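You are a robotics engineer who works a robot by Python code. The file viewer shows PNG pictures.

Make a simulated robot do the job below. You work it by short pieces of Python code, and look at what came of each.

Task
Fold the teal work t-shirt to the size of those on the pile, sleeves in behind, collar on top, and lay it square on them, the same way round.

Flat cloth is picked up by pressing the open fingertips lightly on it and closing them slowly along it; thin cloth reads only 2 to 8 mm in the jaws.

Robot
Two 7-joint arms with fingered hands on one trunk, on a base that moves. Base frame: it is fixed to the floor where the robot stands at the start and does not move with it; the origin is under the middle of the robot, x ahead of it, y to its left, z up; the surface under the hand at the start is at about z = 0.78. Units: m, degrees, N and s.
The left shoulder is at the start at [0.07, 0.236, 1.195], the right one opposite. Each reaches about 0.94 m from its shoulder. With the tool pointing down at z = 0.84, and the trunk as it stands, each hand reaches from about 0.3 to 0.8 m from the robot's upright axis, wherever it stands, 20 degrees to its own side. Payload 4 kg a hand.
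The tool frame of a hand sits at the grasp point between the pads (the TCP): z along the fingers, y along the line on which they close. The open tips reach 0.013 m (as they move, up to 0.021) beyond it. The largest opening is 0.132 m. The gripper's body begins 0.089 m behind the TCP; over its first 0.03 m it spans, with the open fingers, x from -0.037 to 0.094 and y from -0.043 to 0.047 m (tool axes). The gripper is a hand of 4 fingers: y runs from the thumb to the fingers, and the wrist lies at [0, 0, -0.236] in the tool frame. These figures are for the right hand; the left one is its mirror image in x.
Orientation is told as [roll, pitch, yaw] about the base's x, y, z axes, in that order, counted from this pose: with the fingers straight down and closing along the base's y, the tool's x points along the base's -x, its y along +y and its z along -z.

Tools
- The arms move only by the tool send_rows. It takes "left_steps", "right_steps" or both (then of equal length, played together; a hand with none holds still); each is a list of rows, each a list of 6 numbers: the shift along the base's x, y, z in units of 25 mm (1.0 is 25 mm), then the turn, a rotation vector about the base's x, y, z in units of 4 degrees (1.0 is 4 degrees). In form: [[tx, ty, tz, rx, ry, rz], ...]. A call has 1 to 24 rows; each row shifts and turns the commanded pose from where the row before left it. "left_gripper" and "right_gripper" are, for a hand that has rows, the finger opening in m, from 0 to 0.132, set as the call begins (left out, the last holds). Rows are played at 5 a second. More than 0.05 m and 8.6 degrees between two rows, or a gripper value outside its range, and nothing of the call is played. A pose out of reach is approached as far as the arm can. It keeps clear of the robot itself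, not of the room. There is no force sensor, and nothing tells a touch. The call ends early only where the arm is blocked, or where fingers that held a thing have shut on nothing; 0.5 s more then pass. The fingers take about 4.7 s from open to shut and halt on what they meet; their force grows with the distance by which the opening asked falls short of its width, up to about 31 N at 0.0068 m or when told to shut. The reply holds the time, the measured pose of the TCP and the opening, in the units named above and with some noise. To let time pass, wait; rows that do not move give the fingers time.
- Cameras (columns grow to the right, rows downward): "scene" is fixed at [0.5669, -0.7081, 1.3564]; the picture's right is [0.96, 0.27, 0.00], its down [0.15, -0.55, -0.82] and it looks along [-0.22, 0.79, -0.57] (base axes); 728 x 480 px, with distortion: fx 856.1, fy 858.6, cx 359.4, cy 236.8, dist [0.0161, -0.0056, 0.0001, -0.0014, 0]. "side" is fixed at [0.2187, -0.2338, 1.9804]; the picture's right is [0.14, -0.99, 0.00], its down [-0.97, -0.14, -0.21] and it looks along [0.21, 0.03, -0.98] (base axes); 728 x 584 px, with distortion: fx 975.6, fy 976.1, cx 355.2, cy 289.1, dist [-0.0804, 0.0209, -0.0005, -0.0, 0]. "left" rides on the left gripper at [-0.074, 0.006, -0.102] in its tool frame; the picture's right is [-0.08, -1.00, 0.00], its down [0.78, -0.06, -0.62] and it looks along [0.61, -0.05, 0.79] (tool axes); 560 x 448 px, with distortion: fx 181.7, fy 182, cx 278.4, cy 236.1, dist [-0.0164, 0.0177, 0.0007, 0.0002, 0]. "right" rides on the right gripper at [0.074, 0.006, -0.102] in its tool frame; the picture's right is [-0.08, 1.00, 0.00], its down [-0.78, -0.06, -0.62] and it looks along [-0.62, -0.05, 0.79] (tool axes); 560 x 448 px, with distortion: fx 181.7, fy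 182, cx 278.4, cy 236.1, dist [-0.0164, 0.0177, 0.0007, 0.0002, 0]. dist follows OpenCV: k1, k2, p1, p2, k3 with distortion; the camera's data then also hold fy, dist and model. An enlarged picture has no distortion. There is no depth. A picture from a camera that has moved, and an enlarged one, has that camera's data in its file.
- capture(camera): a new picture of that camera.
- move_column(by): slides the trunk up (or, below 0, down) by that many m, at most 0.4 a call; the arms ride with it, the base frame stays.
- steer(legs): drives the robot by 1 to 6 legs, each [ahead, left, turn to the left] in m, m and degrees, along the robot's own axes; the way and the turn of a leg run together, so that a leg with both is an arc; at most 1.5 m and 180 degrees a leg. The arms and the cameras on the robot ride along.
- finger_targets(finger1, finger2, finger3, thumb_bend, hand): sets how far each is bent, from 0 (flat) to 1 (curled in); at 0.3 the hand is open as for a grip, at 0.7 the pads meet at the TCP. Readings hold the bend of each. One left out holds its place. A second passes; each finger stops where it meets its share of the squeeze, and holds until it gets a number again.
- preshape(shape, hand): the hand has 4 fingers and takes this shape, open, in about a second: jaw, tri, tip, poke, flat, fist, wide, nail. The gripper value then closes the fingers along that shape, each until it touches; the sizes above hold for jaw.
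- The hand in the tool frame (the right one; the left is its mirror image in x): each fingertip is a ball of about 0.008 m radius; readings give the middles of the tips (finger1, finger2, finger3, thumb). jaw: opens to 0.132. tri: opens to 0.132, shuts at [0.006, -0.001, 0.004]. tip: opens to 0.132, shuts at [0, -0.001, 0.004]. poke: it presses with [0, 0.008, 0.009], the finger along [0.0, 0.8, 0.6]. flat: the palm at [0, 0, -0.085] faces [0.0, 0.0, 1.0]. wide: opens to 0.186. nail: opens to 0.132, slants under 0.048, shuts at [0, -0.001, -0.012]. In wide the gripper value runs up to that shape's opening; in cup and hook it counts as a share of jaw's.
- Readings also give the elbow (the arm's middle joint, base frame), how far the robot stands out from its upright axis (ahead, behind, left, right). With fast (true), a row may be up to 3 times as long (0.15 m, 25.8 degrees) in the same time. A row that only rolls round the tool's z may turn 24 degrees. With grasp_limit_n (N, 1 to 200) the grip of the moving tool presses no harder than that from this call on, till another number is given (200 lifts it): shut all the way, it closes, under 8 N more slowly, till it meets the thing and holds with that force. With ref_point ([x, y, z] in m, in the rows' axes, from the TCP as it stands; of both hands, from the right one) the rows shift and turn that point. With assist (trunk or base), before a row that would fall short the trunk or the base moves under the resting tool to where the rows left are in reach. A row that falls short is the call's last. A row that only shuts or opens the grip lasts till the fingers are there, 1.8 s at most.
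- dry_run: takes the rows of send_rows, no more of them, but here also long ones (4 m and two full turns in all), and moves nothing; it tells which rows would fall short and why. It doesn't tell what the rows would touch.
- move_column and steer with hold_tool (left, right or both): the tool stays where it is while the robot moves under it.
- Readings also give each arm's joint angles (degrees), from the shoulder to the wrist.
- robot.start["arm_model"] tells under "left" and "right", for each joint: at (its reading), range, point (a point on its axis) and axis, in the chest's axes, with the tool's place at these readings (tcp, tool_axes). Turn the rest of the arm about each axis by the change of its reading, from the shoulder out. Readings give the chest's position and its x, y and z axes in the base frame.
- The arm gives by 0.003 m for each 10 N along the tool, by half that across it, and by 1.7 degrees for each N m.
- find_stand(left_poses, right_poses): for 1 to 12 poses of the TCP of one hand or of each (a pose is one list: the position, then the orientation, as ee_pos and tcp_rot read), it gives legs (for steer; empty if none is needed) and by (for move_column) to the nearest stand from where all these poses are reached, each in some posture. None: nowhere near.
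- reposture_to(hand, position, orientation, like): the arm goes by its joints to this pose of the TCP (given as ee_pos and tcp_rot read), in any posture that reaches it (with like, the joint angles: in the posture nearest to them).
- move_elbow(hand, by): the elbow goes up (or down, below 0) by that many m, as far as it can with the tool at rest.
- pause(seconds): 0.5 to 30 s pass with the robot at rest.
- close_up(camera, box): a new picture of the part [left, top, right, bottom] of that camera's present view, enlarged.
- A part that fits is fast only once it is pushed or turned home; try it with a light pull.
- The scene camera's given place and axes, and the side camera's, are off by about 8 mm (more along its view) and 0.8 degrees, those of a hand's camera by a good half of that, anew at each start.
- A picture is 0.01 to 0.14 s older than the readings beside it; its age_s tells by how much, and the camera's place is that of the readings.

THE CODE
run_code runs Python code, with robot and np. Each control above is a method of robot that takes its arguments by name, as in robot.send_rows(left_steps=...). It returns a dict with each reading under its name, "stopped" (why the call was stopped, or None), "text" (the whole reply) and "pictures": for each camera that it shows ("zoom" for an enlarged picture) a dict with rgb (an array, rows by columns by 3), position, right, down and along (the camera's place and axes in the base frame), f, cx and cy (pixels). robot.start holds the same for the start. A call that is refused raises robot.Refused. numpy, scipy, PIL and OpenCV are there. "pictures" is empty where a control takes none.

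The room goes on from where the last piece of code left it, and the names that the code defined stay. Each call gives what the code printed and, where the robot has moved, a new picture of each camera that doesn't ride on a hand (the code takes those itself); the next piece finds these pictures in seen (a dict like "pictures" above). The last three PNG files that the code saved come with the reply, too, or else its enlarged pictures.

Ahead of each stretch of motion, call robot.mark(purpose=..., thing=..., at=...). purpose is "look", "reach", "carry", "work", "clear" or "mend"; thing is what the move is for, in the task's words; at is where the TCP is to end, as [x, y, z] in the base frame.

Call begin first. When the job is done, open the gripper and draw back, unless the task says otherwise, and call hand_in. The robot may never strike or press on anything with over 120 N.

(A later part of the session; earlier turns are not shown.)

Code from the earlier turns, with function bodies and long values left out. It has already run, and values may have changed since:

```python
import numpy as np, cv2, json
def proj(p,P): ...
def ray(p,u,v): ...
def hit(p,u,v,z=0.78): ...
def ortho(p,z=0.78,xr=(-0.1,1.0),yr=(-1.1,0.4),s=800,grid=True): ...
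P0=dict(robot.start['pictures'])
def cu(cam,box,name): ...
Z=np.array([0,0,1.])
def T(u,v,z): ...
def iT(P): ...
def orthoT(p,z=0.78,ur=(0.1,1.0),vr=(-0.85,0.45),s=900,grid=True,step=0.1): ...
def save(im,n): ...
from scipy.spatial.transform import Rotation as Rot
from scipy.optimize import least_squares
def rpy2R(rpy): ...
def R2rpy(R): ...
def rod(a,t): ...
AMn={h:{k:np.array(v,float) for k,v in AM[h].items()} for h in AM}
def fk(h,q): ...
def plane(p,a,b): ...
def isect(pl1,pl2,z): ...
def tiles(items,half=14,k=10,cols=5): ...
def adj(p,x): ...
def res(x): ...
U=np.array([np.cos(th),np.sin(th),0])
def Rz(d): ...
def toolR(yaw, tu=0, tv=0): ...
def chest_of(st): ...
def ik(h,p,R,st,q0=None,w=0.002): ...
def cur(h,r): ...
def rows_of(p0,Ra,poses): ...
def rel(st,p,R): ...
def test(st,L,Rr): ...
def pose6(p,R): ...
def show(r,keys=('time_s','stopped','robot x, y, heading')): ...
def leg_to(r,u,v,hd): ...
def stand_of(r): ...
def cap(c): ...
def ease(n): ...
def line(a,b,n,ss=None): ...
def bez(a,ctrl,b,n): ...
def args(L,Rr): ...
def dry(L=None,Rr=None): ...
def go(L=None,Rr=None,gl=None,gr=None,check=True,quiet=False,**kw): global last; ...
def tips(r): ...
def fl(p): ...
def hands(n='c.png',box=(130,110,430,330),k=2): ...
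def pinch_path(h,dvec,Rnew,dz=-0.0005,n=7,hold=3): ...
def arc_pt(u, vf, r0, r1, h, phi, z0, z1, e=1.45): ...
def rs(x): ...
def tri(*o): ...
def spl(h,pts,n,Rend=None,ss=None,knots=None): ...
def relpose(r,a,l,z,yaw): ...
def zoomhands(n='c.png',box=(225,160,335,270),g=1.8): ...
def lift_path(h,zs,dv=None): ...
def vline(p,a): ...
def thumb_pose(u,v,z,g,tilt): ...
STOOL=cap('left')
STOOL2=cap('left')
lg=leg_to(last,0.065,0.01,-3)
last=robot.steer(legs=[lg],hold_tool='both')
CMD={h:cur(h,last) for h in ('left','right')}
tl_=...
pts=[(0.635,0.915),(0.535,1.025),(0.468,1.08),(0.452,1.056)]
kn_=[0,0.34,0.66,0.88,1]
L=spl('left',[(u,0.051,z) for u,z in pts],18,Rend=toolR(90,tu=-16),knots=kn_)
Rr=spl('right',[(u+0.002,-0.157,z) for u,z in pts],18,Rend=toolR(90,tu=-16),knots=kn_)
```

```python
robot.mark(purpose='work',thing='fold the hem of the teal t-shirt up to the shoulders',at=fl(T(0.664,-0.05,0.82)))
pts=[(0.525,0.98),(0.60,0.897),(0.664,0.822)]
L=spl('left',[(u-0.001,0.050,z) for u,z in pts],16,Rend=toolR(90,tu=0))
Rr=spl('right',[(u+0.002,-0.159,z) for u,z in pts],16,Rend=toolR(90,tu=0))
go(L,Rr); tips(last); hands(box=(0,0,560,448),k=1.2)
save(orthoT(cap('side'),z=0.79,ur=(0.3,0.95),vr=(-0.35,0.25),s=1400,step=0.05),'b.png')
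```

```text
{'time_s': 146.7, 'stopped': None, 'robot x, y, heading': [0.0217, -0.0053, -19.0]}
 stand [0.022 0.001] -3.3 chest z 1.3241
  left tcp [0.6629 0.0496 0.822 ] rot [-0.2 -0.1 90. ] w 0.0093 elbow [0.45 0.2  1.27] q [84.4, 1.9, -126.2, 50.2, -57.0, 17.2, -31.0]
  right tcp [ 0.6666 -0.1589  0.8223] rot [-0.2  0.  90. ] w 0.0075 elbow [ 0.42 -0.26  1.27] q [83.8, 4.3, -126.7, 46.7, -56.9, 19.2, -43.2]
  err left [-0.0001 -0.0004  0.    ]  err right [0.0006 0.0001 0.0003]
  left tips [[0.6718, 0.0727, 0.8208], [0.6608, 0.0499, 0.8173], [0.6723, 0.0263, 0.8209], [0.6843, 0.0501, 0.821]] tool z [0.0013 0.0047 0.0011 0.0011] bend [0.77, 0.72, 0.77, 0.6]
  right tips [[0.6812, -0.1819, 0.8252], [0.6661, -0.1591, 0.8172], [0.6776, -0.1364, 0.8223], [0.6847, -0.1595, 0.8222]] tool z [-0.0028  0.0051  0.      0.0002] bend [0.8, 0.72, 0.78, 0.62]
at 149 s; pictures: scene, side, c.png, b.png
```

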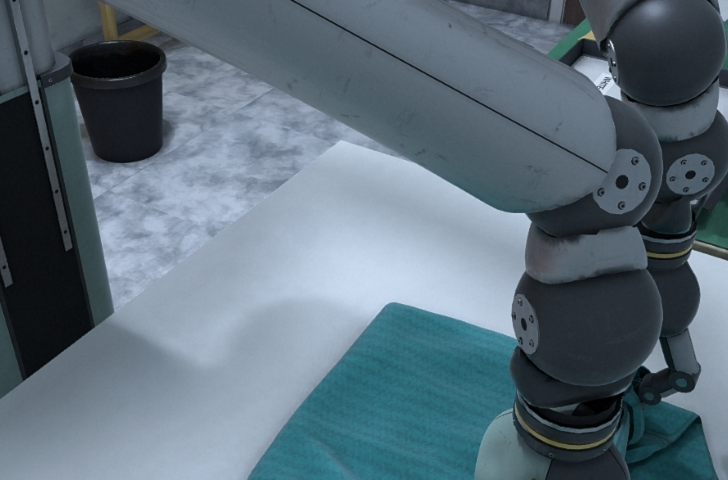

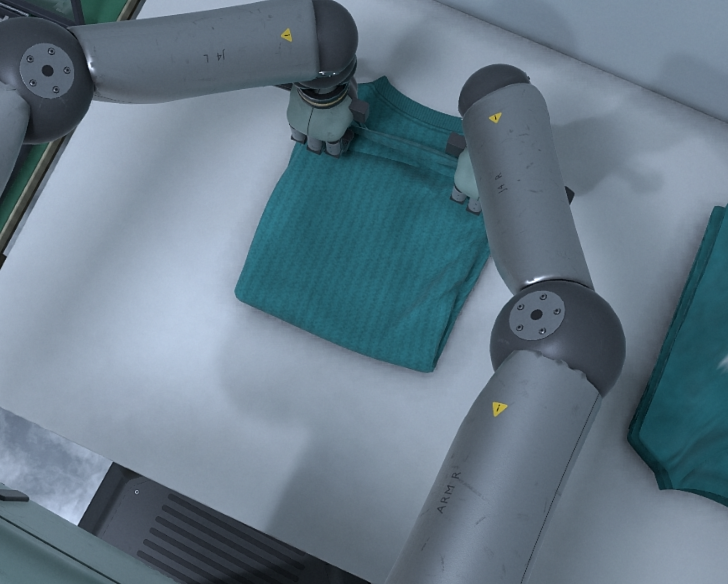

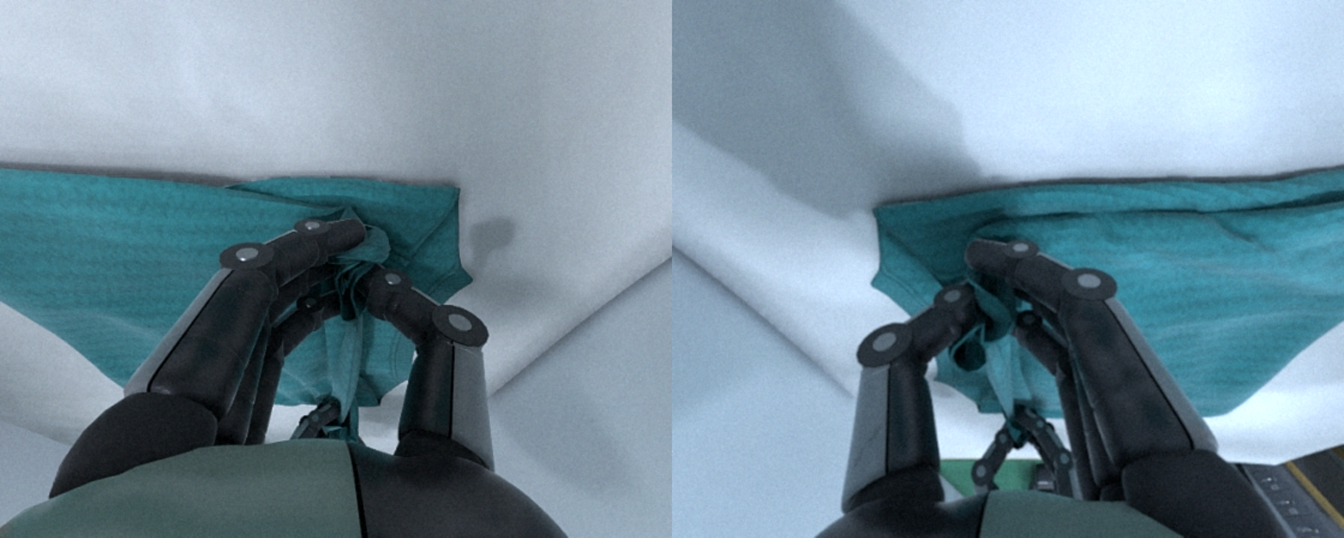

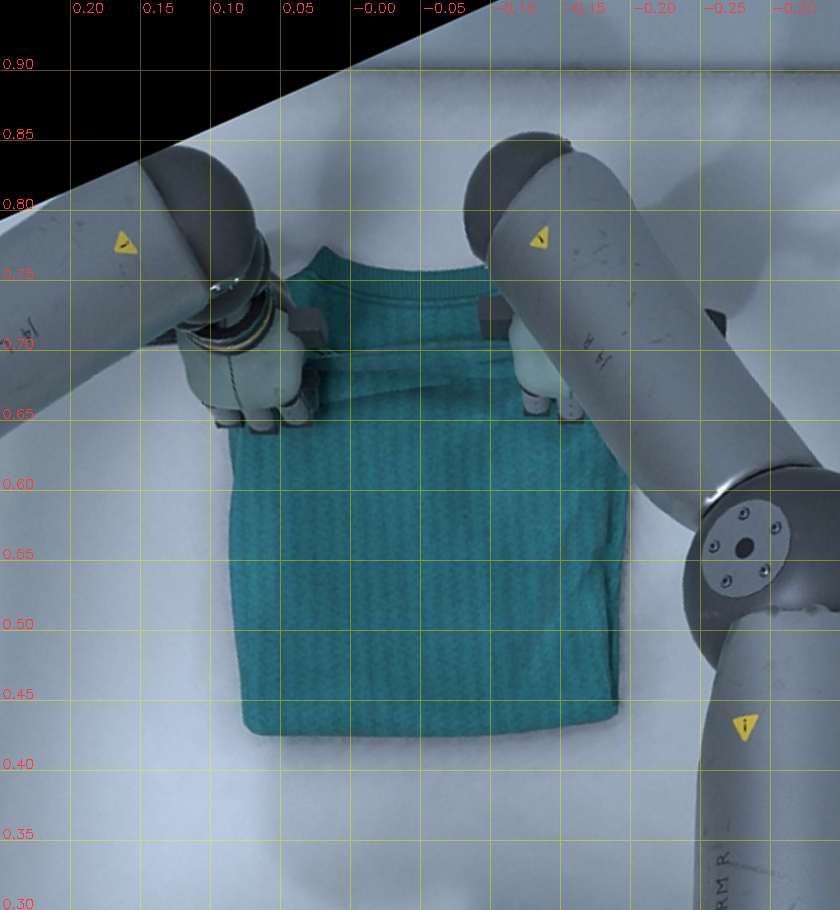

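```python
def enh(p,box,k=4,lo=None):
    im=p['rgb'][box[1]:box[3],box[0]:box[2]].astype(float).mean(2); im=cv2.GaussianBlur(im,(0,0),1.0)
    a,b=np.percentile(im,[25,99]) if lo is None else lo
    return cv2.resize(np.clip((im-a)/(b-a)*255,0,255).astype(np.uint8),None,fx=k,fy=k,interpolation=cv2.INTER_CUBIC)
save(enh(P0['right'],(0,180,160,340),k=5,lo=(110,190)),'a.png')
save(enh(STOOL2,(280,220,560,448),k=4,lo=(120,200)),'b.png')
save(enh(STOOL,(280,220,560,448),k=4,lo=(120,200)),'c.png')
```

```text
at 149 s; pictures: a.png, b.png, c.png
```

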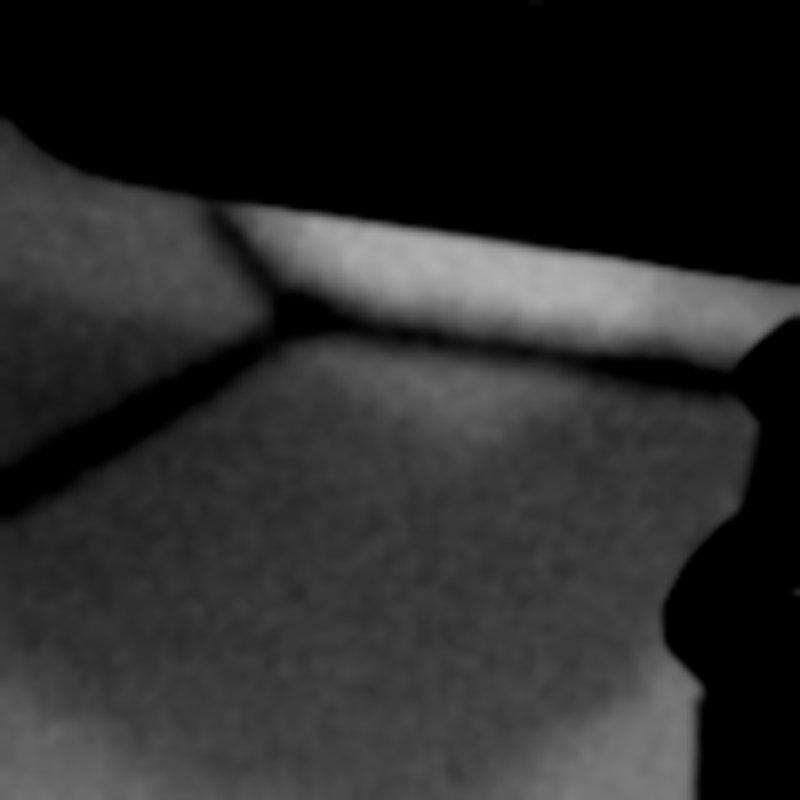

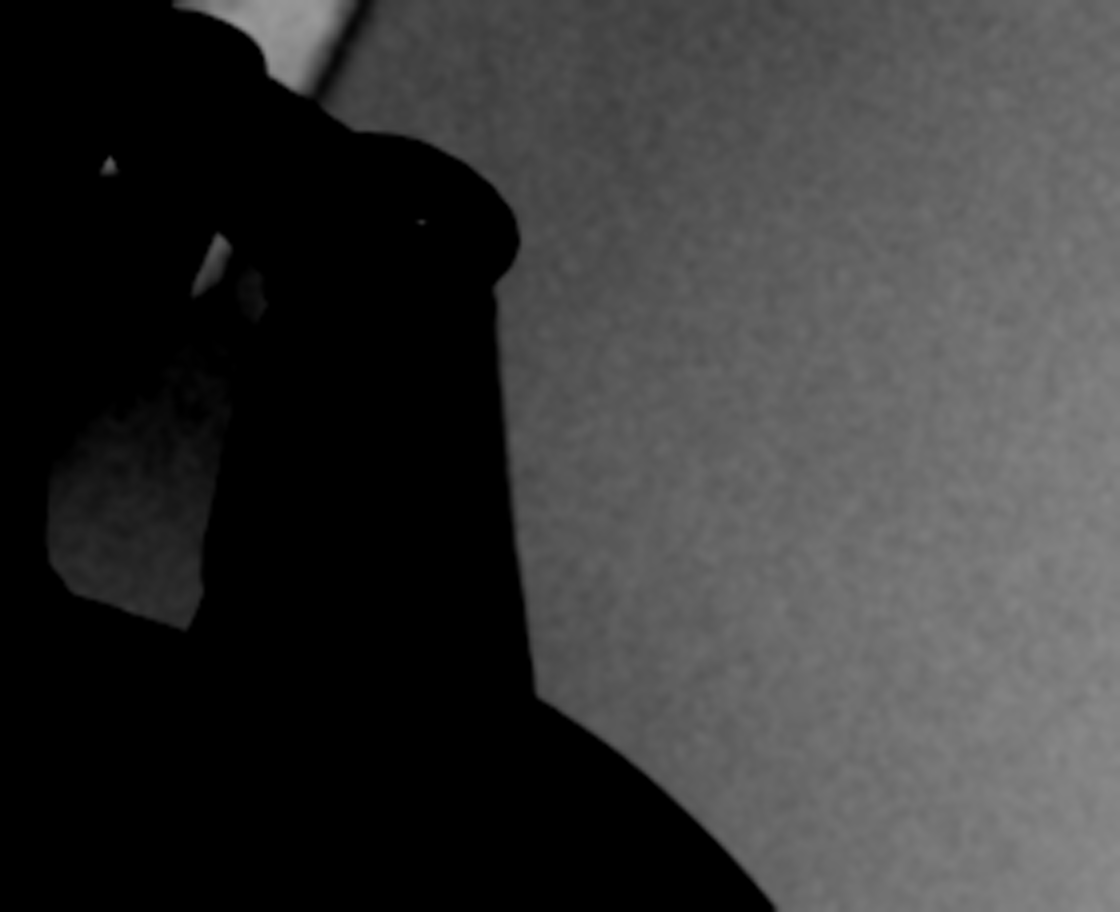

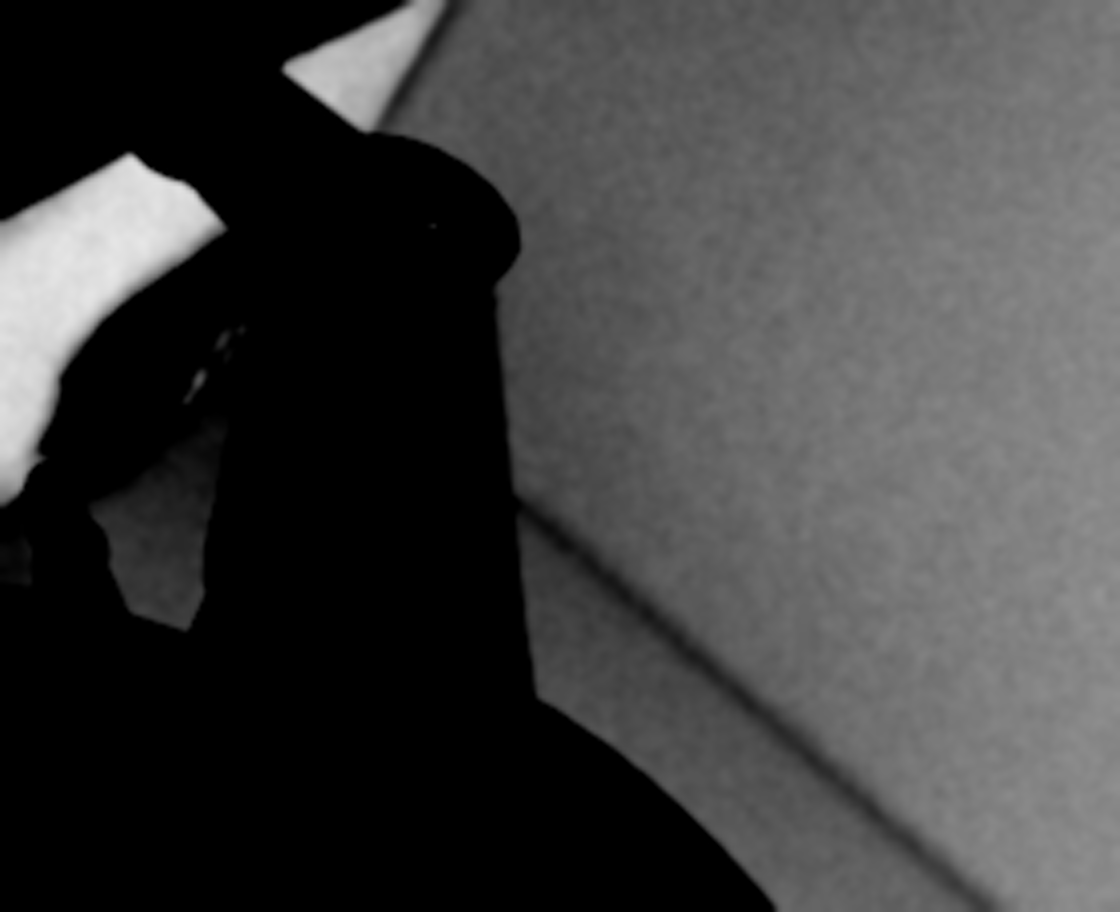

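```python
def swivel_scan(h,p,R,st,q0,angs=range(-20,81,10)):
    c,Rc=chest_of(st); pl_=Rc.T@(p-c); Rl=Rc.T@R; m=AMn[h]; lo,hi=m['range'][:,0]+2,m['range'][:,1]-2
    sh=m['point'][1]; w=pl_-0.236*Rl[:,2]; a=(w-sh)/np.linalg.norm(w-sh)
    out=np.cross(Z,a) if h=='left' else np.cross(a,Z); out/=np.linalg.norm(out); up=np.cross(a,out) if h=='left' else np.cross(out,a)
    res=[]; q=np.array(q0,float)
    for an in angs:
        nrm=-np.sin(np.radians(an))*out+np.cos(np.radians(an))*up
        def f(q):
            A,B,pts=fk(h,q); return np.r_[(A-pl_)*100,Rot.from_matrix(B@Rl.T).as_rotvec()*20,(pts[3]-sh)@nrm*30]
        s=least_squares(f,np.clip(q,lo+.1,hi-.1),bounds=(lo,hi),max_nfev=25)
        if s.cost<0.02: res.append((an,s.x,iT(c+Rc@fk(h,s.x)[2][3])))
    return res
def report(st,traj,yaw=90):
    print('stand',st)
    for u,z,tu,tv in traj:
        line_=f' u={u} z={z} tu={tu} tv={tv}: '
        for h,v in (('right',-0.667),('left',-0.491)):
            r=swivel_scan(h,T(u,v,z),toolR(yaw,tu,tv),st,[105,20,-115,90,-60,10,0])
            line_+=f'{h[0]}: '+(f'{r[0][0]}..{r[-1][0]} ev {r[0][2][1]:.2f}..{r[-1][2][1]:.2f} j2 {r[len(r)//2][1][1]:.0f} j4 {r[0][1][3]:.0f}  ' if r else 'none  ')
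        print(line_)
traj=[(0.38,1.15,-15,25),(0.50,1.11,-15,22),(0.63,1.0,-15,20),(0.755,0.87,-12,18)]
for st_ in [(0.18,-0.12,-25,1.24),(0.19,-0.15,-20,1.325),(0.16,-0.16,-35,1.22)]: report(st_,traj)
```

```text
stand (0.18, -0.12, -25, 1.24)
 u=0.38 z=1.15 tu=-15 tv=25: r: none  l: 40..80 ev -0.16..-0.10 j2 -17 j4 99  
 u=0.5 z=1.11 tu=-15 tv=22: r: 30..40 ev -0.66..-0.63 j2 47 j4 121  l: 30..80 ev -0.14..-0.12 j2 -11 j4 95  
 u=0.63 z=1.0 tu=-15 tv=20: r: 20..50 ev -0.67..-0.62 j2 37 j4 95  l: 10..80 ev -0.12..-0.16 j2 -7 j4 82  
 u=0.755 z=0.87 tu=-12 tv=18: r: -20..60 ev -0.57..-0.55 j2 19 j4 43  l: -20..60 ev -0.12..-0.15 j2 -3 j4 48  
stand (0.19, -0.15, -20, 1.325)
 u=0.38 z=1.15 tu=-15 tv=25: r: none  l: none  
 u=0.5 z=1.11 tu=-15 tv=22: r: 30..30 ev -0.71..-0.71 j2 60 j4 133  l: 20..70 ev -0.16..-0.16 j2 -15 j4 100  
 u=0.63 z=1.0 tu=-15 tv=20: r: 20..50 ev -0.71..-0.66 j2 43 j4 103  l: 0..70 ev -0.12..-0.18 j2 -9 j4 83  
 u=0.755 z=0.87 tu=-12 tv=18: r: -20..60 ev -0.60..-0.58 j2 27 j4 54  l: -20..60 ev -0.12..-0.17 j2 -8 j4 45  
stand (0.16, -0.16, -35, 1.22)
 u=0.38 z=1.15 tu=-15 tv=25: r: 40..40 ev -0.63..-0.63 j2 43 j4 133  l: 40..80 ev -0.19..-0.11 j2 -3 j4 114  
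 u=0.5 z=1.11 tu=-15 tv=22: r: 40..60 ev -0.65..-0.58 j2 29 j4 113  l: 30..80 ev -0.16..-0.12 j2 4 j4 111  
 u=0.63 z=1.0 tu=-15 tv=20: r: 30..60 ev -0.65..-0.59 j2 15 j4 84  l: 20..70 ev -0.13..-0.16 j2 10 j4 102  
 u=0.755 z=0.87 tu=-12 tv=18: r: -20..80 ev -0.46..-0.51 j2 -6 j4 7  l: -20..60 ev -0.12..-0.17 j2 21 j4 71
at 149 s; pictures: none, as the robot has not moved
```

```python
traj=[(0.35,1.12,0,18),(0.35,1.12,-25,18),(0.45,1.11,-15,18),(0.55,1.07,-15,18),(0.65,0.98,-15,18),(0.755,0.87,-18,18)]
for st_ in [(0.15,-0.10,-32,1.24),(0.15,-0.10,-32,1.325),(0.13,-0.11,-38,1.27)]: report(st_,traj)
# check the column model against the scene picture
im=cap('scene'); a=im['rgb'].copy(); c,Rc=chest_of(stand_of(last))
for x,y in [(-0.105,0.124),(-0.105,-0.124),(-0.29,0.124)]:
    P_=[c+Rc@np.array([x,y,z-c[2]]) for z in (0.5,0.95)]; uv=proj(im,P_).astype(int); cv2.line(a,tuple(uv[0]),tuple(uv[1]),(255,0,0),1)
save(a,'a.png')
```

```text
stand (0.15, -0.1, -32, 1.24)
 u=0.35 z=1.12 tu=0 tv=18: r: 40..40 ev -0.60..-0.60 j2 45 j4 119  l: 30..80 ev -0.17..-0.12 j2 -12 j4 93  
 u=0.35 z=1.12 tu=-25 tv=18: r: 10..10 ev -0.64..-0.64 j2 75 j4 134  l: none  
 u=0.45 z=1.11 tu=-15 tv=18: r: 30..40 ev -0.64..-0.61 j2 44 j4 114  l: 40..80 ev -0.16..-0.13 j2 -12 j4 93  
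 u=0.55 z=1.07 tu=-15 tv=18: r: 30..50 ev -0.63..-0.59 j2 35 j4 96  l: 30..80 ev -0.14..-0.14 j2 -7 j4 88  
 u=0.65 z=0.98 tu=-15 tv=18: r: 20..60 ev -0.61..-0.56 j2 23 j4 69  l: 10..70 ev -0.12..-0.15 j2 2 j4 76  
 u=0.755 z=0.87 tu=-18 tv=18: r: -10..80 ev -0.52..-0.48 j2 2 j4 27  l: -20..60 ev -0.11..-0.16 j2 5 j4 53  
stand (0.15, -0.1, -32, 1.325)
 u=0.35 z=1.12 tu=0 tv=18: r: 40..40 ev -0.63..-0.63 j2 48 j4 123  l: 20..70 ev -0.19..-0.16 j2 -14 j4 96  
 u=0.35 z=1.12 tu=-25 tv=18: r: 10..10 ev -0.65..-0.65 j2 82 j4 136  l: none  
 u=0.45 z=1.11 tu=-15 tv=18: r: 20..40 ev -0.67..-0.63 j2 52 j4 116  l: 30..70 ev -0.18..-0.17 j2 -13 j4 95  
 u=0.55 z=1.07 tu=-15 tv=18: r: 20..50 ev -0.66..-0.61 j2 36 j4 96  l: 20..80 ev -0.15..-0.18 j2 -7 j4 88  
 u=0.65 z=0.98 tu=-15 tv=18: r: -10..60 ev -0.60..-0.56 j2 24 j4 62  l: -10..70 ev -0.12..-0.18 j2 3 j4 71  
 u=0.755 z=0.87 tu=-18 tv=18: r: -20..30 ev -0.49..-0.48 j2 -1 j4 18  l: -20..60 ev -0.11..-0.17 j2 2 j4 47  
stand (0.13, -0.11, -38, 1.27)
 u=0.35 z=1.12 tu=0 tv=18: r: 40..50 ev -0.62..-0.59 j2 33 j4 114  l: 20..80 ev -0.20..-0.14 j2 -3 j4 102  
 u=0.35 z=1.12 tu=-25 tv=18: r: 10..30 ev -0.66..-0.62 j2 64 j4 130  l: 50..70 ev -0.23..-0.20 j2 -20 j4 100  
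 u=0.45 z=1.11 tu=-15 tv=18: r: 30..50 ev -0.64..-0.59 j2 37 j4 108  l: 30..80 ev -0.18..-0.15 j2 -5 j4 101  
 u=0.55 z=1.07 tu=-15 tv=18: r: 20..60 ev -0.64..-0.56 j2 25 j4 85  l: 30..80 ev -0.15..-0.16 j2 0 j4 97  
 u=0.65 z=0.98 tu=-15 tv=18: r: 0..70 ev -0.57..-0.53 j2 9 j4 48  l: 10..60 ev -0.12..-0.16 j2 11 j4 83  
 u=0.755 z=0.87 tu=-18 tv=18: r: none  l: -20..60 ev -0.11..-0.17 j2 16 j4 60
at 149 s; pictures: a.png
```

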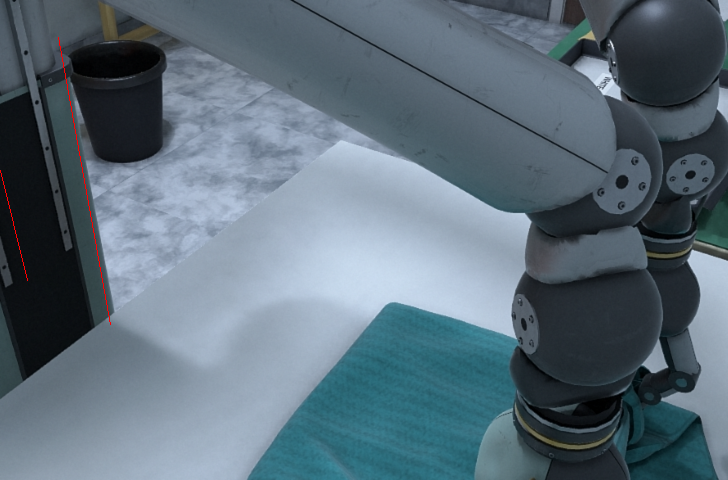

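```python
robot.mark(purpose='clear',thing='hem of the teal t-shirt',at=fl(T(0.69,-0.055,0.885)))
du=[0.003,0.007,0.011,0.015,0.019,0.023,0.026,0.026,0.020]; dz=[0,0,0.001,0.002,0.005,0.012,0.026,0.046,0.066]
Lp=[(CMD['left'][0]+U*a+Z*b,CMD['left'][1]) for a,b in zip(du,dz)]; Rp=[(CMD['right'][0]+U*a+Z*b,CMD['right'][1]) for a,b in zip(du,dz)]
go(Lp,Rp,gl=0.042,gr=0.042,quiet=True)
robot.mark(purpose='reach',thing='folded end of the teal t-shirt',at=fl(T(0.44,-0.056,0.797)))
gL=thumb_pose(0.465,0.027,0.85,0.042,8); gR=thumb_pose(0.471,-0.139,0.85,0.042,8)
go(bez(CMD['left'],[T(0.55,0.035,0.94)],gL,13),bez(CMD['right'],[T(0.55,-0.147,0.94)],gR,13)); tips(last); hands(box=(0,0,560,448),k=1.2)
save(orthoT(cap('side'),z=0.79,ur=(0.3,0.95),vr=(-0.35,0.25),s=1400,step=0.05),'b.png')
```

```text
err left [-0.0004  0.0003 -0.0001]  err right [-0.0003  0.0007  0.0006]
{'time_s': 155.7, 'stopped': None, 'robot x, y, heading': [0.0218, -0.0053, -19.0]}
 stand [0.022 0.001] -3.3 chest z 1.3237
  left tcp [0.4337 0.0274 0.8493] rot [-7.8 -0.1 89.8] w 0.0426 elbow [0.45 0.28 1.28] q [85.2, 14.9, -116.5, 111.5, -66.8, -22.1, 8.4]
  right tcp [ 0.4403 -0.1388  0.8494] rot [-7.9  0.1 89.9] w 0.0423 elbow [ 0.39 -0.39  1.3 ] q [88.4, 26.5, -121.0, 115.4, -60.4, -22.3, -8.2]
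  err left [-0.0001  0.0004  0.0001]  err right [0.0005 0.0002 0.0002]
  left tips [[0.4062, 0.0502, 0.8407], [0.406, 0.0275, 0.84], [0.4048, 0.004, 0.8396], [0.4637, 0.0278, 0.8504]] tool z [0.0048 0.0055 0.0057 0.003 ] bend [0.57, 0.57, 0.57, 0.57]
  right tips [[0.412, -0.1623, 0.8406], [0.4116, -0.1401, 0.8402], [0.4121, -0.116, 0.8399], [0.4699, -0.1385, 0.8507]] tool z [0.0049 0.0052 0.0055 0.0028] bend [0.57, 0.57, 0.57, 0.57]
at 156 s; pictures: scene, side, c.png, b.png
```

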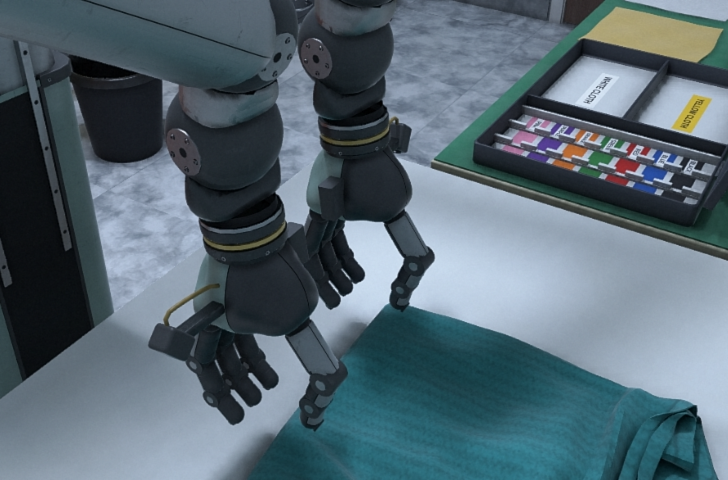

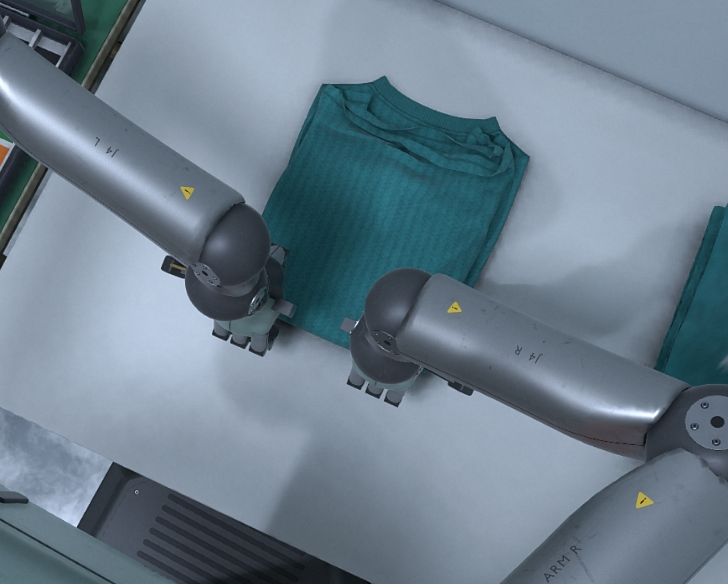

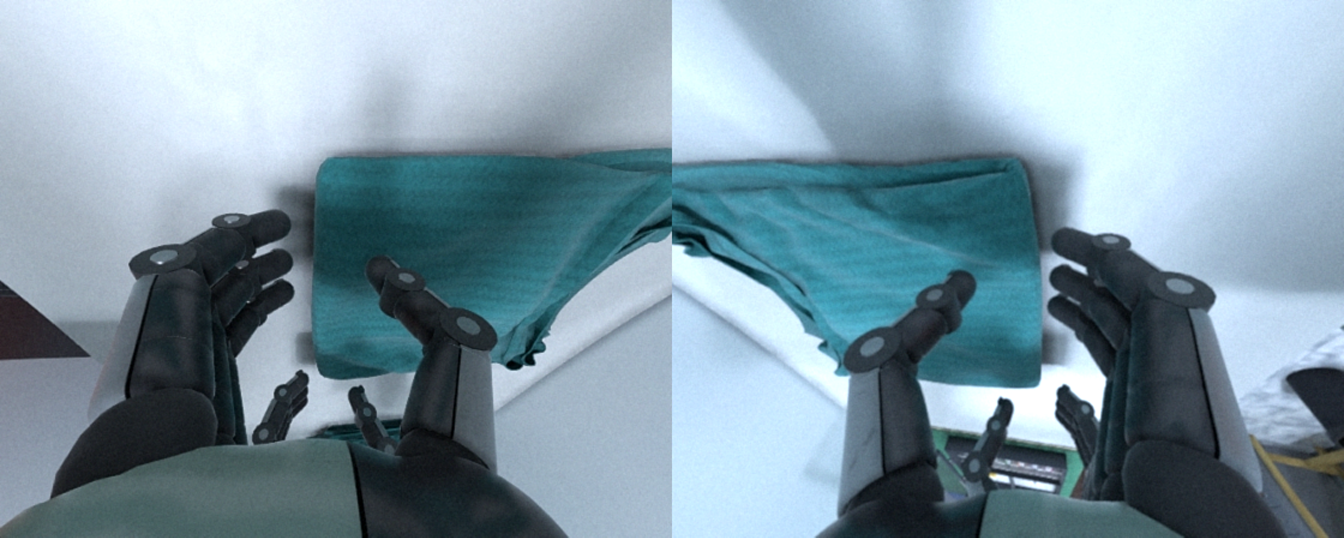

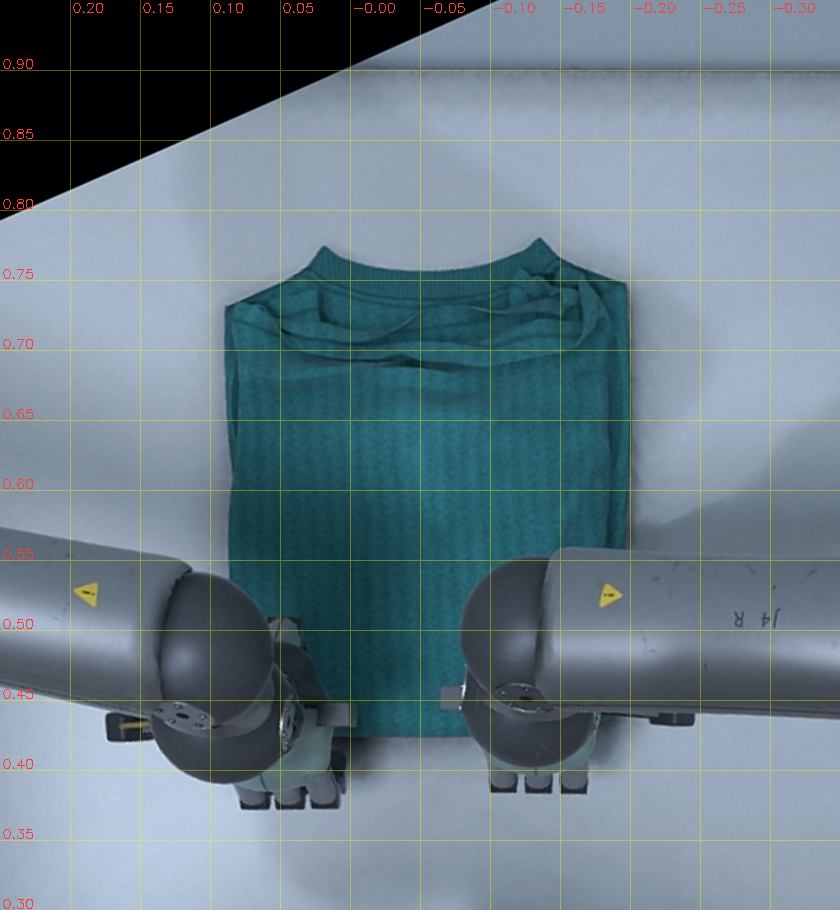

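```python
gL=thumb_pose(0.469,0.027,0.7955,0.042,8); gR=thumb_pose(0.474,-0.139,0.7955,0.042,8)
ss=np.array([0.2,0.48,0.72,0.88,0.97,1.0])
go(line(CMD['left'],gL,6,ss),line(CMD['right'],gR,6,ss)); tips(last); zoomhands(box=(190,130,370,300),g=1.4)
cu('scene',[180,260,480,480],'a.png');
```

```text
{'time_s': 157.4, 'stopped': None, 'robot x, y, heading': [0.0217, -0.0053, -19.0]}
 stand [0.022 0.001] -3.3 chest z 1.3244
  left tcp [0.4374 0.0266 0.7966] rot [-7.8 -0.1 89.8] w 0.042 elbow [0.45 0.27 1.25] q [80.0, 13.3, -120.3, 104.0, -60.7, -25.0, 2.2]
  right tcp [ 0.4424 -0.1388  0.7968] rot [-8.1  0.  90. ] w 0.0426 elbow [ 0.39 -0.38  1.26] q [82.1, 25.2, -123.2, 108.2, -54.6, -25.7, -14.5]
  err left [-0.0004 -0.0004  0.0019]  err right [-0.0005  0.0002  0.0021]
  left tips [[0.4099, 0.0494, 0.788], [0.4097, 0.0267, 0.7873], [0.4086, 0.0032, 0.7869], [0.4673, 0.0259, 0.7958]] tool z [0.0048 0.0055 0.0057 0.0048] bend [0.57, 0.57, 0.57, 0.57]
  right tips [[0.4141, -0.1623, 0.7878], [0.4137, -0.1401, 0.7875], [0.4141, -0.116, 0.7872], [0.472, -0.1384, 0.7982]] tool z [0.0049 0.0052 0.0055 0.0028] bend [0.57, 0.57, 0.58, 0.57]
at 157 s; pictures: scene, side, c.png, a.png
```

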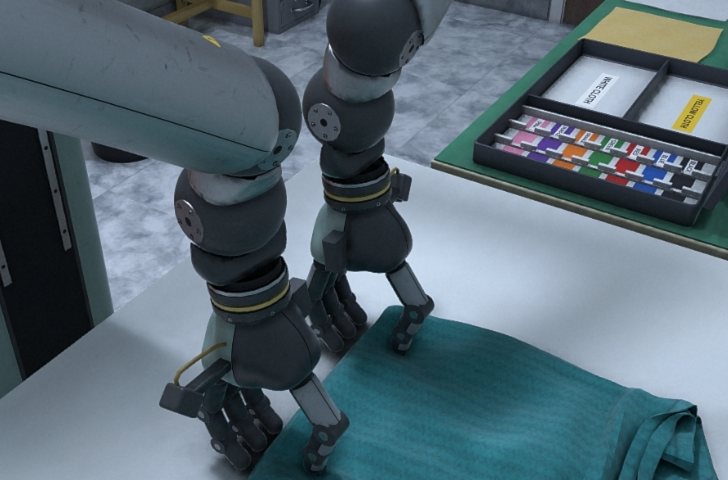

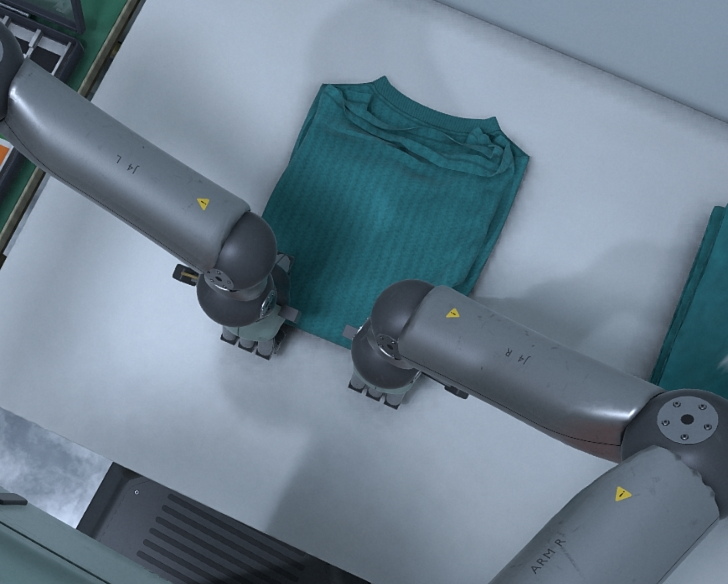

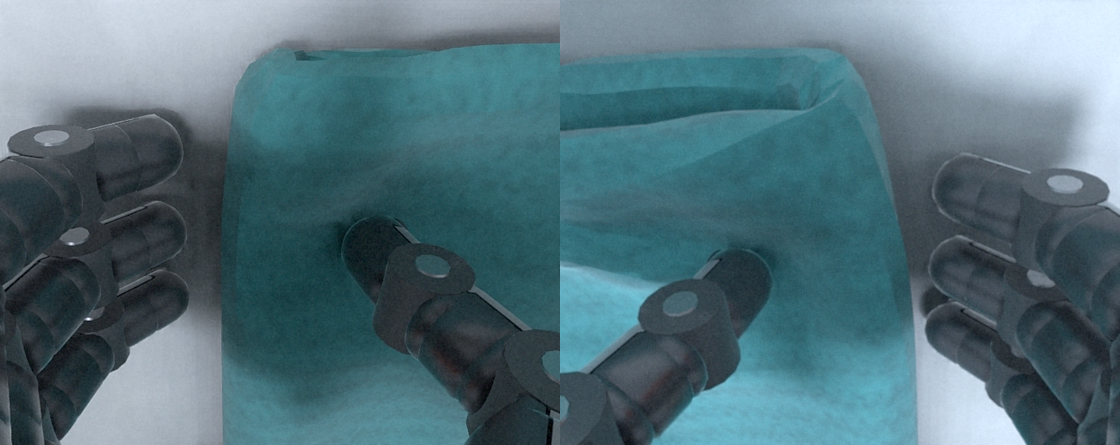

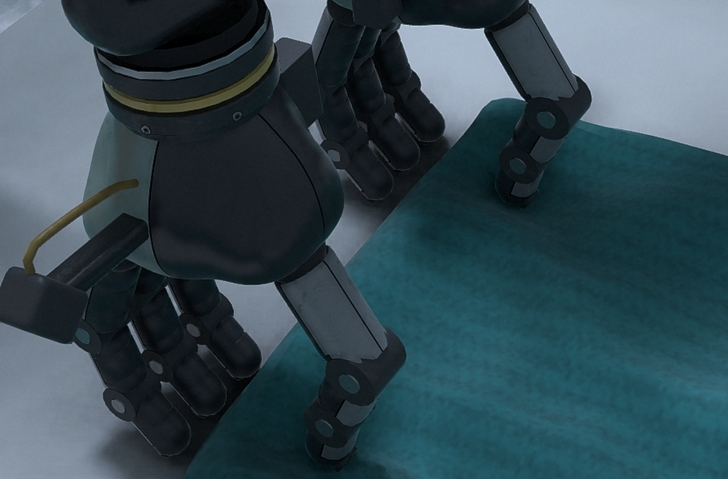

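```python
n=5
def close_path(h):
    p0,_=CMD[h]; return [(p0+U*0.014*min(i/n,1),toolR(90,tu=-(8+4*min(i/n,1)))) for i in range(1,n+5)]
go(close_path('left'),close_path('right'),gl=0.0,gr=0.0); tips(last); zoomhands(box=(190,130,370,300),g=1.4)
for h in ('left','right'): F=np.array(last[h+'_fingertips']); print(h,np.linalg.norm(F[1]-F[3]))
cu('scene',[180,260,480,480],'a.png');
```

```text
{'time_s': 159.7, 'stopped': None, 'robot x, y, heading': [0.0217, -0.0053, -19.0]}
 stand [0.022 0.001] -3.3 chest z 1.3243
  left tcp [0.4514 0.0259 0.797 ] rot [-12.2   0.   90. ] w 0.0058 elbow [0.45 0.26 1.25] q [80.0, 12.8, -121.0, 104.1, -60.4, -29.6, 3.1]
  right tcp [ 0.4563 -0.1389  0.7966] rot [-11.9  -0.1  90.1] w 0.0032 elbow [ 0.39 -0.38  1.26] q [81.9, 25.3, -123.6, 108.3, -52.8, -29.7, -15.4]
  err left [-0.0004 -0.0011  0.0023]  err right [-0.0005  0.0001  0.0019]
  left tips [[0.4478, 0.0485, 0.7904], [0.4428, 0.0263, 0.7901], [0.45, 0.0029, 0.7904], [0.4726, 0.0261, 0.7961]] tool z [0.0057 0.0049 0.0061 0.0054] bend [0.71, 0.68, 0.71, 0.64]
  right tips [[0.4523, -0.1613, 0.7898], [0.4521, -0.1385, 0.7896], [0.4549, -0.1157, 0.7911], [0.4758, -0.1379, 0.7973]] tool z [0.0058 0.006  0.0051 0.0033] bend [0.71, 0.71, 0.72, 0.65]
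left 0.030404769362716768
right 0.02495375723212839
at 160 s; pictures: scene, side, c.png, a.png
```

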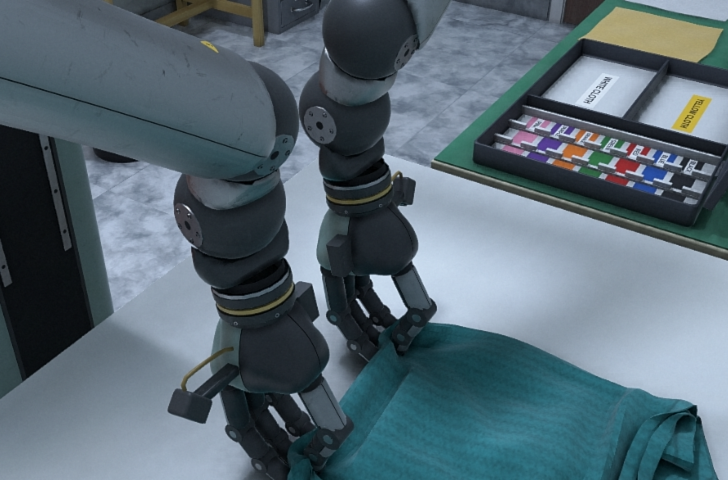

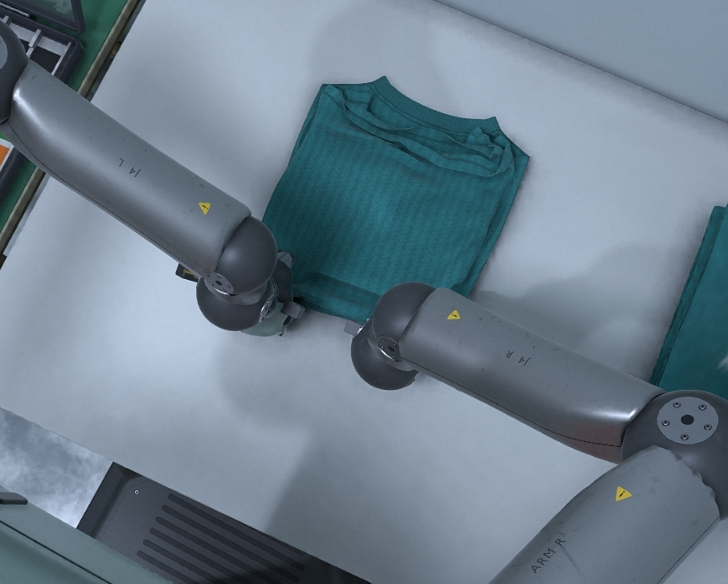

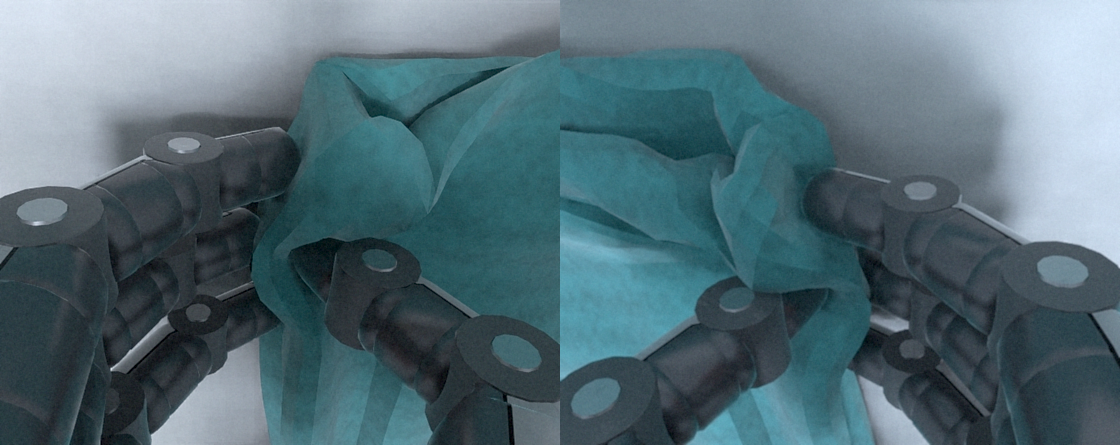

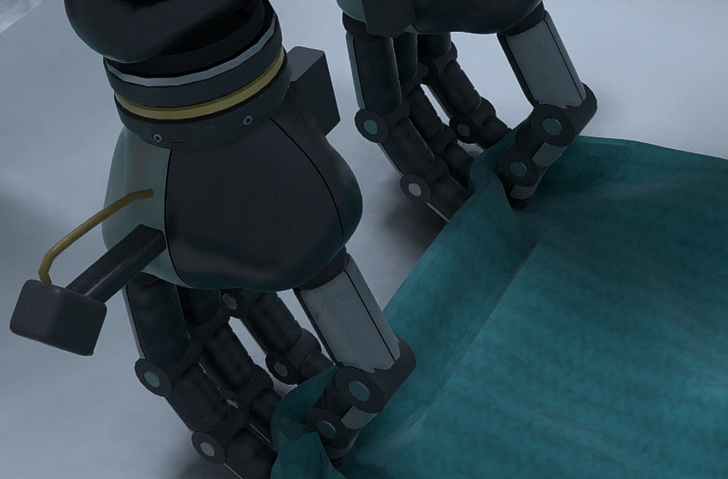

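```python
robot.mark(purpose='carry',thing='folded teal t-shirt onto the pile',at=fl(T(0.755,-0.579,0.87)))
pts=[(0.468,0.89),(0.50,1.01),(0.505,1.11),(0.48,1.175)]
L=spl('left',[(u,0.027,z) for u,z in pts],24,Rend=toolR(90,tu=-3,tv=4))
Rr=spl('right',[(u+0.002,-0.139,z) for u,z in pts],24,Rend=toolR(90,tu=-3,tv=4))
go(L,Rr); tips(last); hands(box=(0,0,560,448),k=1.2)
for h in ('left','right'): F=np.array(last[h+'_fingertips']); print(h,np.linalg.norm(F[1]-F[3]))
```

```text
{'time_s': 165.7, 'stopped': None, 'robot x, y, heading': [0.0218, -0.0053, -19.0]}
 stand [0.022 0.001] -3.3 chest z 1.3235
  left tcp [0.4803 0.0268 1.1757] rot [-3.2  4.  89.8] w 0.0032 elbow [0.37 0.33 1.53] q [129.4, 23.0, -106.8, 114.7, -69.8, 28.7, 6.6]
  right tcp [ 0.4827 -0.1388  1.1758] rot [-3.2  3.9 90.1] w 0.0023 elbow [ 0.31 -0.36  1.55] q [135.8, 23.4, -116.4, 114.9, -70.7, 31.2, -7.1]
  err left [ 0.0003 -0.0002  0.0007]  err right [0.0007 0.0002 0.0008]
  left tips [[0.4814, 0.0493, 1.1709], [0.4735, 0.0268, 1.1706], [0.4838, 0.0037, 1.1733], [0.4944, 0.0266, 1.1733]] tool z [0.0033 0.0047 0.0042 0.0032] bend [0.74, 0.7, 0.74, 0.66]
  right tips [[0.4866, -0.1619, 1.1751], [0.4755, -0.1387, 1.1693], [0.4845, -0.1167, 1.17], [0.4953, -0.1385, 1.1746]] tool z [0.0025 0.0061 0.0044 0.0019] bend [0.75, 0.7, 0.74, 0.66]
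left 0.021155377566945008
right 0.020535091916034854
at 167 s; pictures: scene, side, c.png
```

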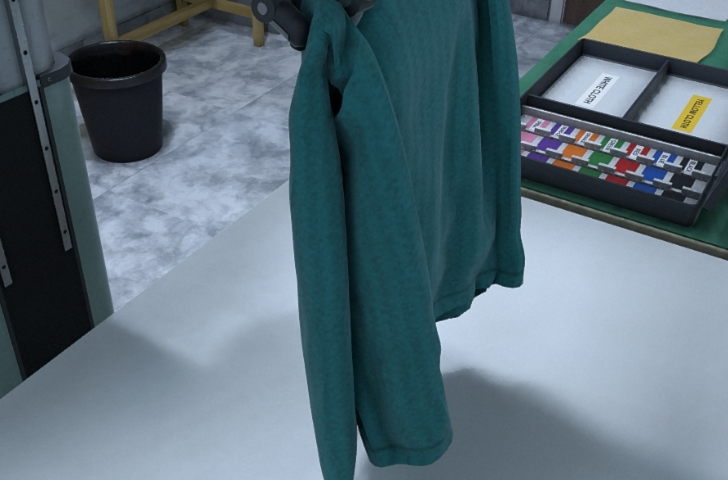

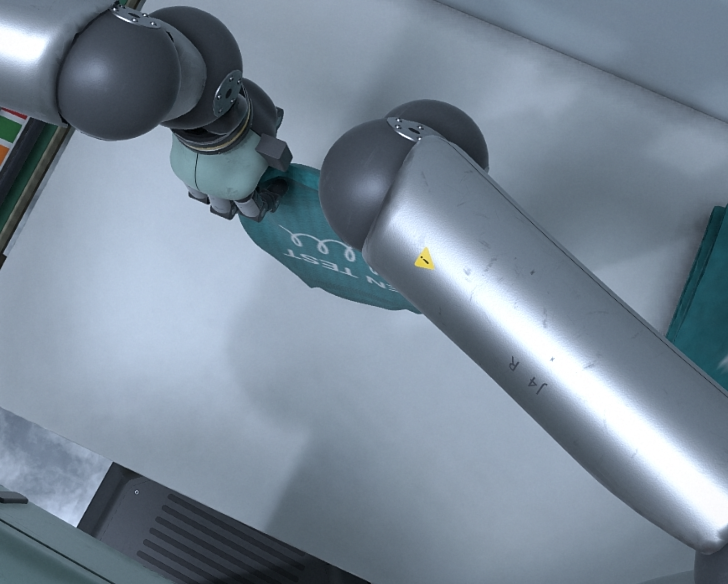

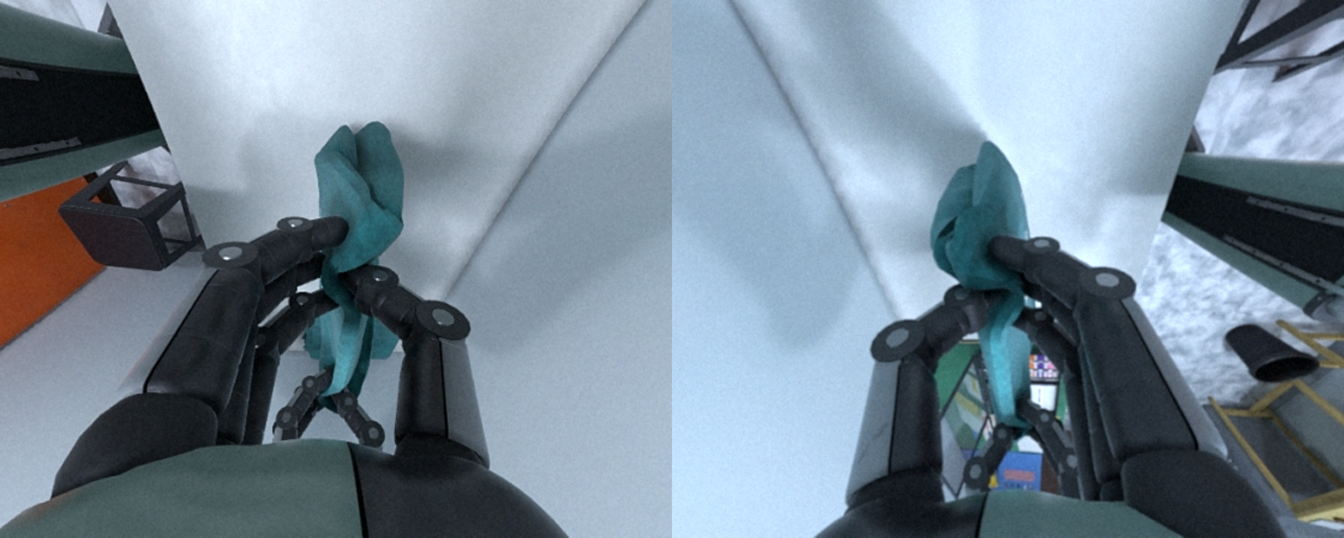

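```python
sc=cap('scene'); sd=cap('side')
def hit_v(p,px,v):
    o=iT(p['position']); d=iT(ray(p,*px)); return (o+d*(v-o[1])/d[1]).round(3)
def hit_u(p,px,u):
    o=iT(p['position']); d=iT(ray(p,*px)); return (o+d*(u-o[0])/d[0]).round(3)
print('hem R',[hit_v(sc,(410,465),v) for v in (-0.19,-0.17)],'hem L',[hit_v(sc,(510,287),v) for v in (0.06,0.08)],'hem mid',hit_v(sc,(445,320),-0.02))
print('collar tip',[iT(hit(sd,314,287,z)).round(3) for z in (0.80,0.83,0.86)])
zoomhands('a.png',box=(190,90,370,290),g=1.4)
stP=(0.16,-0.115,-31,1.324)
def via_stand(P_,st_from,st_to):
    c0,R0_=chest_of(st_from); c1,R1_=chest_of(st_to); M=R1_@R0_.T; return c1+M@(P_[0]-c0),M@P_[1]
stN=stand_of(last)
tgt={'left':(T(0.37,-0.446,1.195),toolR(90,0,16)),'right':(T(0.37,-0.612,1.195),toolR(90,0,16))}
pre={h:via_stand(tgt[h],stP,stN) for h in tgt}
for h in pre: print(h,iT(pre[h][0]).round(3))
L=line(CMD['left'],pre['left'],14); Rr=line(CMD['right'],pre['right'],14)
rest=[(0.36,0,1.13,0,20),(0.45,0,1.11,-8,20),(0.55,0,1.07,-14,20),(0.65,0,0.98,-16,20),(0.755,0,0.87,-18,20)]
for zc in (1.324,1.26):
    st_=(0.16,-0.115,-31,zc)
    L2=[via_stand((T(u,-0.496,z),toolR(90,tu,tv)),st_,stN) for u,_,z,tu,tv in rest]; R2=[via_stand((T(u,-0.662,z),toolR(90,tu,tv)),st_,stN) for u,_,z,tu,tv in rest]
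    print(zc,dry(L+L2,Rr+R2))
report(stP,[(0.37,1.195,0,16),(0.36,1.13,0,20),(0.755,0.87,-18,20)])
```

```text
hem R [array([ 0.568, -0.19 ,  0.906]), array([ 0.56 , -0.17 ,  0.881])] hem L [array([0.545, 0.06 , 0.878]), array([0.54 , 0.08 , 0.862])] hem mid [ 0.517 -0.02   0.885]
collar tip [array([ 0.477, -0.015,  0.8  ]), array([ 0.472, -0.019,  0.83 ]), array([ 0.466, -0.023,  0.86 ])]
left [ 0.367 -0.191  1.194]
right [ 0.444 -0.338  1.194]
1.324 every row is in reach
1.26 every row is in reach
stand (0.16, -0.115, -31, 1.324)
 u=0.37 z=1.195 tu=0 tv=16: r: 40..40 ev -0.62..-0.62 j2 45 j4 120  l: 30..80 ev -0.18..-0.13 j2 -11 j4 95  
 u=0.36 z=1.13 tu=0 tv=20: r: 40..40 ev -0.64..-0.64 j2 48 j4 127  l: 20..80 ev -0.19..-0.15 j2 -12 j4 101  
 u=0.755 z=0.87 tu=-18 tv=20: r: -20..80 ev -0.53..-0.48 j2 3 j4 32  l: -20..60 ev -0.10..-0.17 j2 5 j4 56
at 167 s; pictures: scene, side, a.png
```

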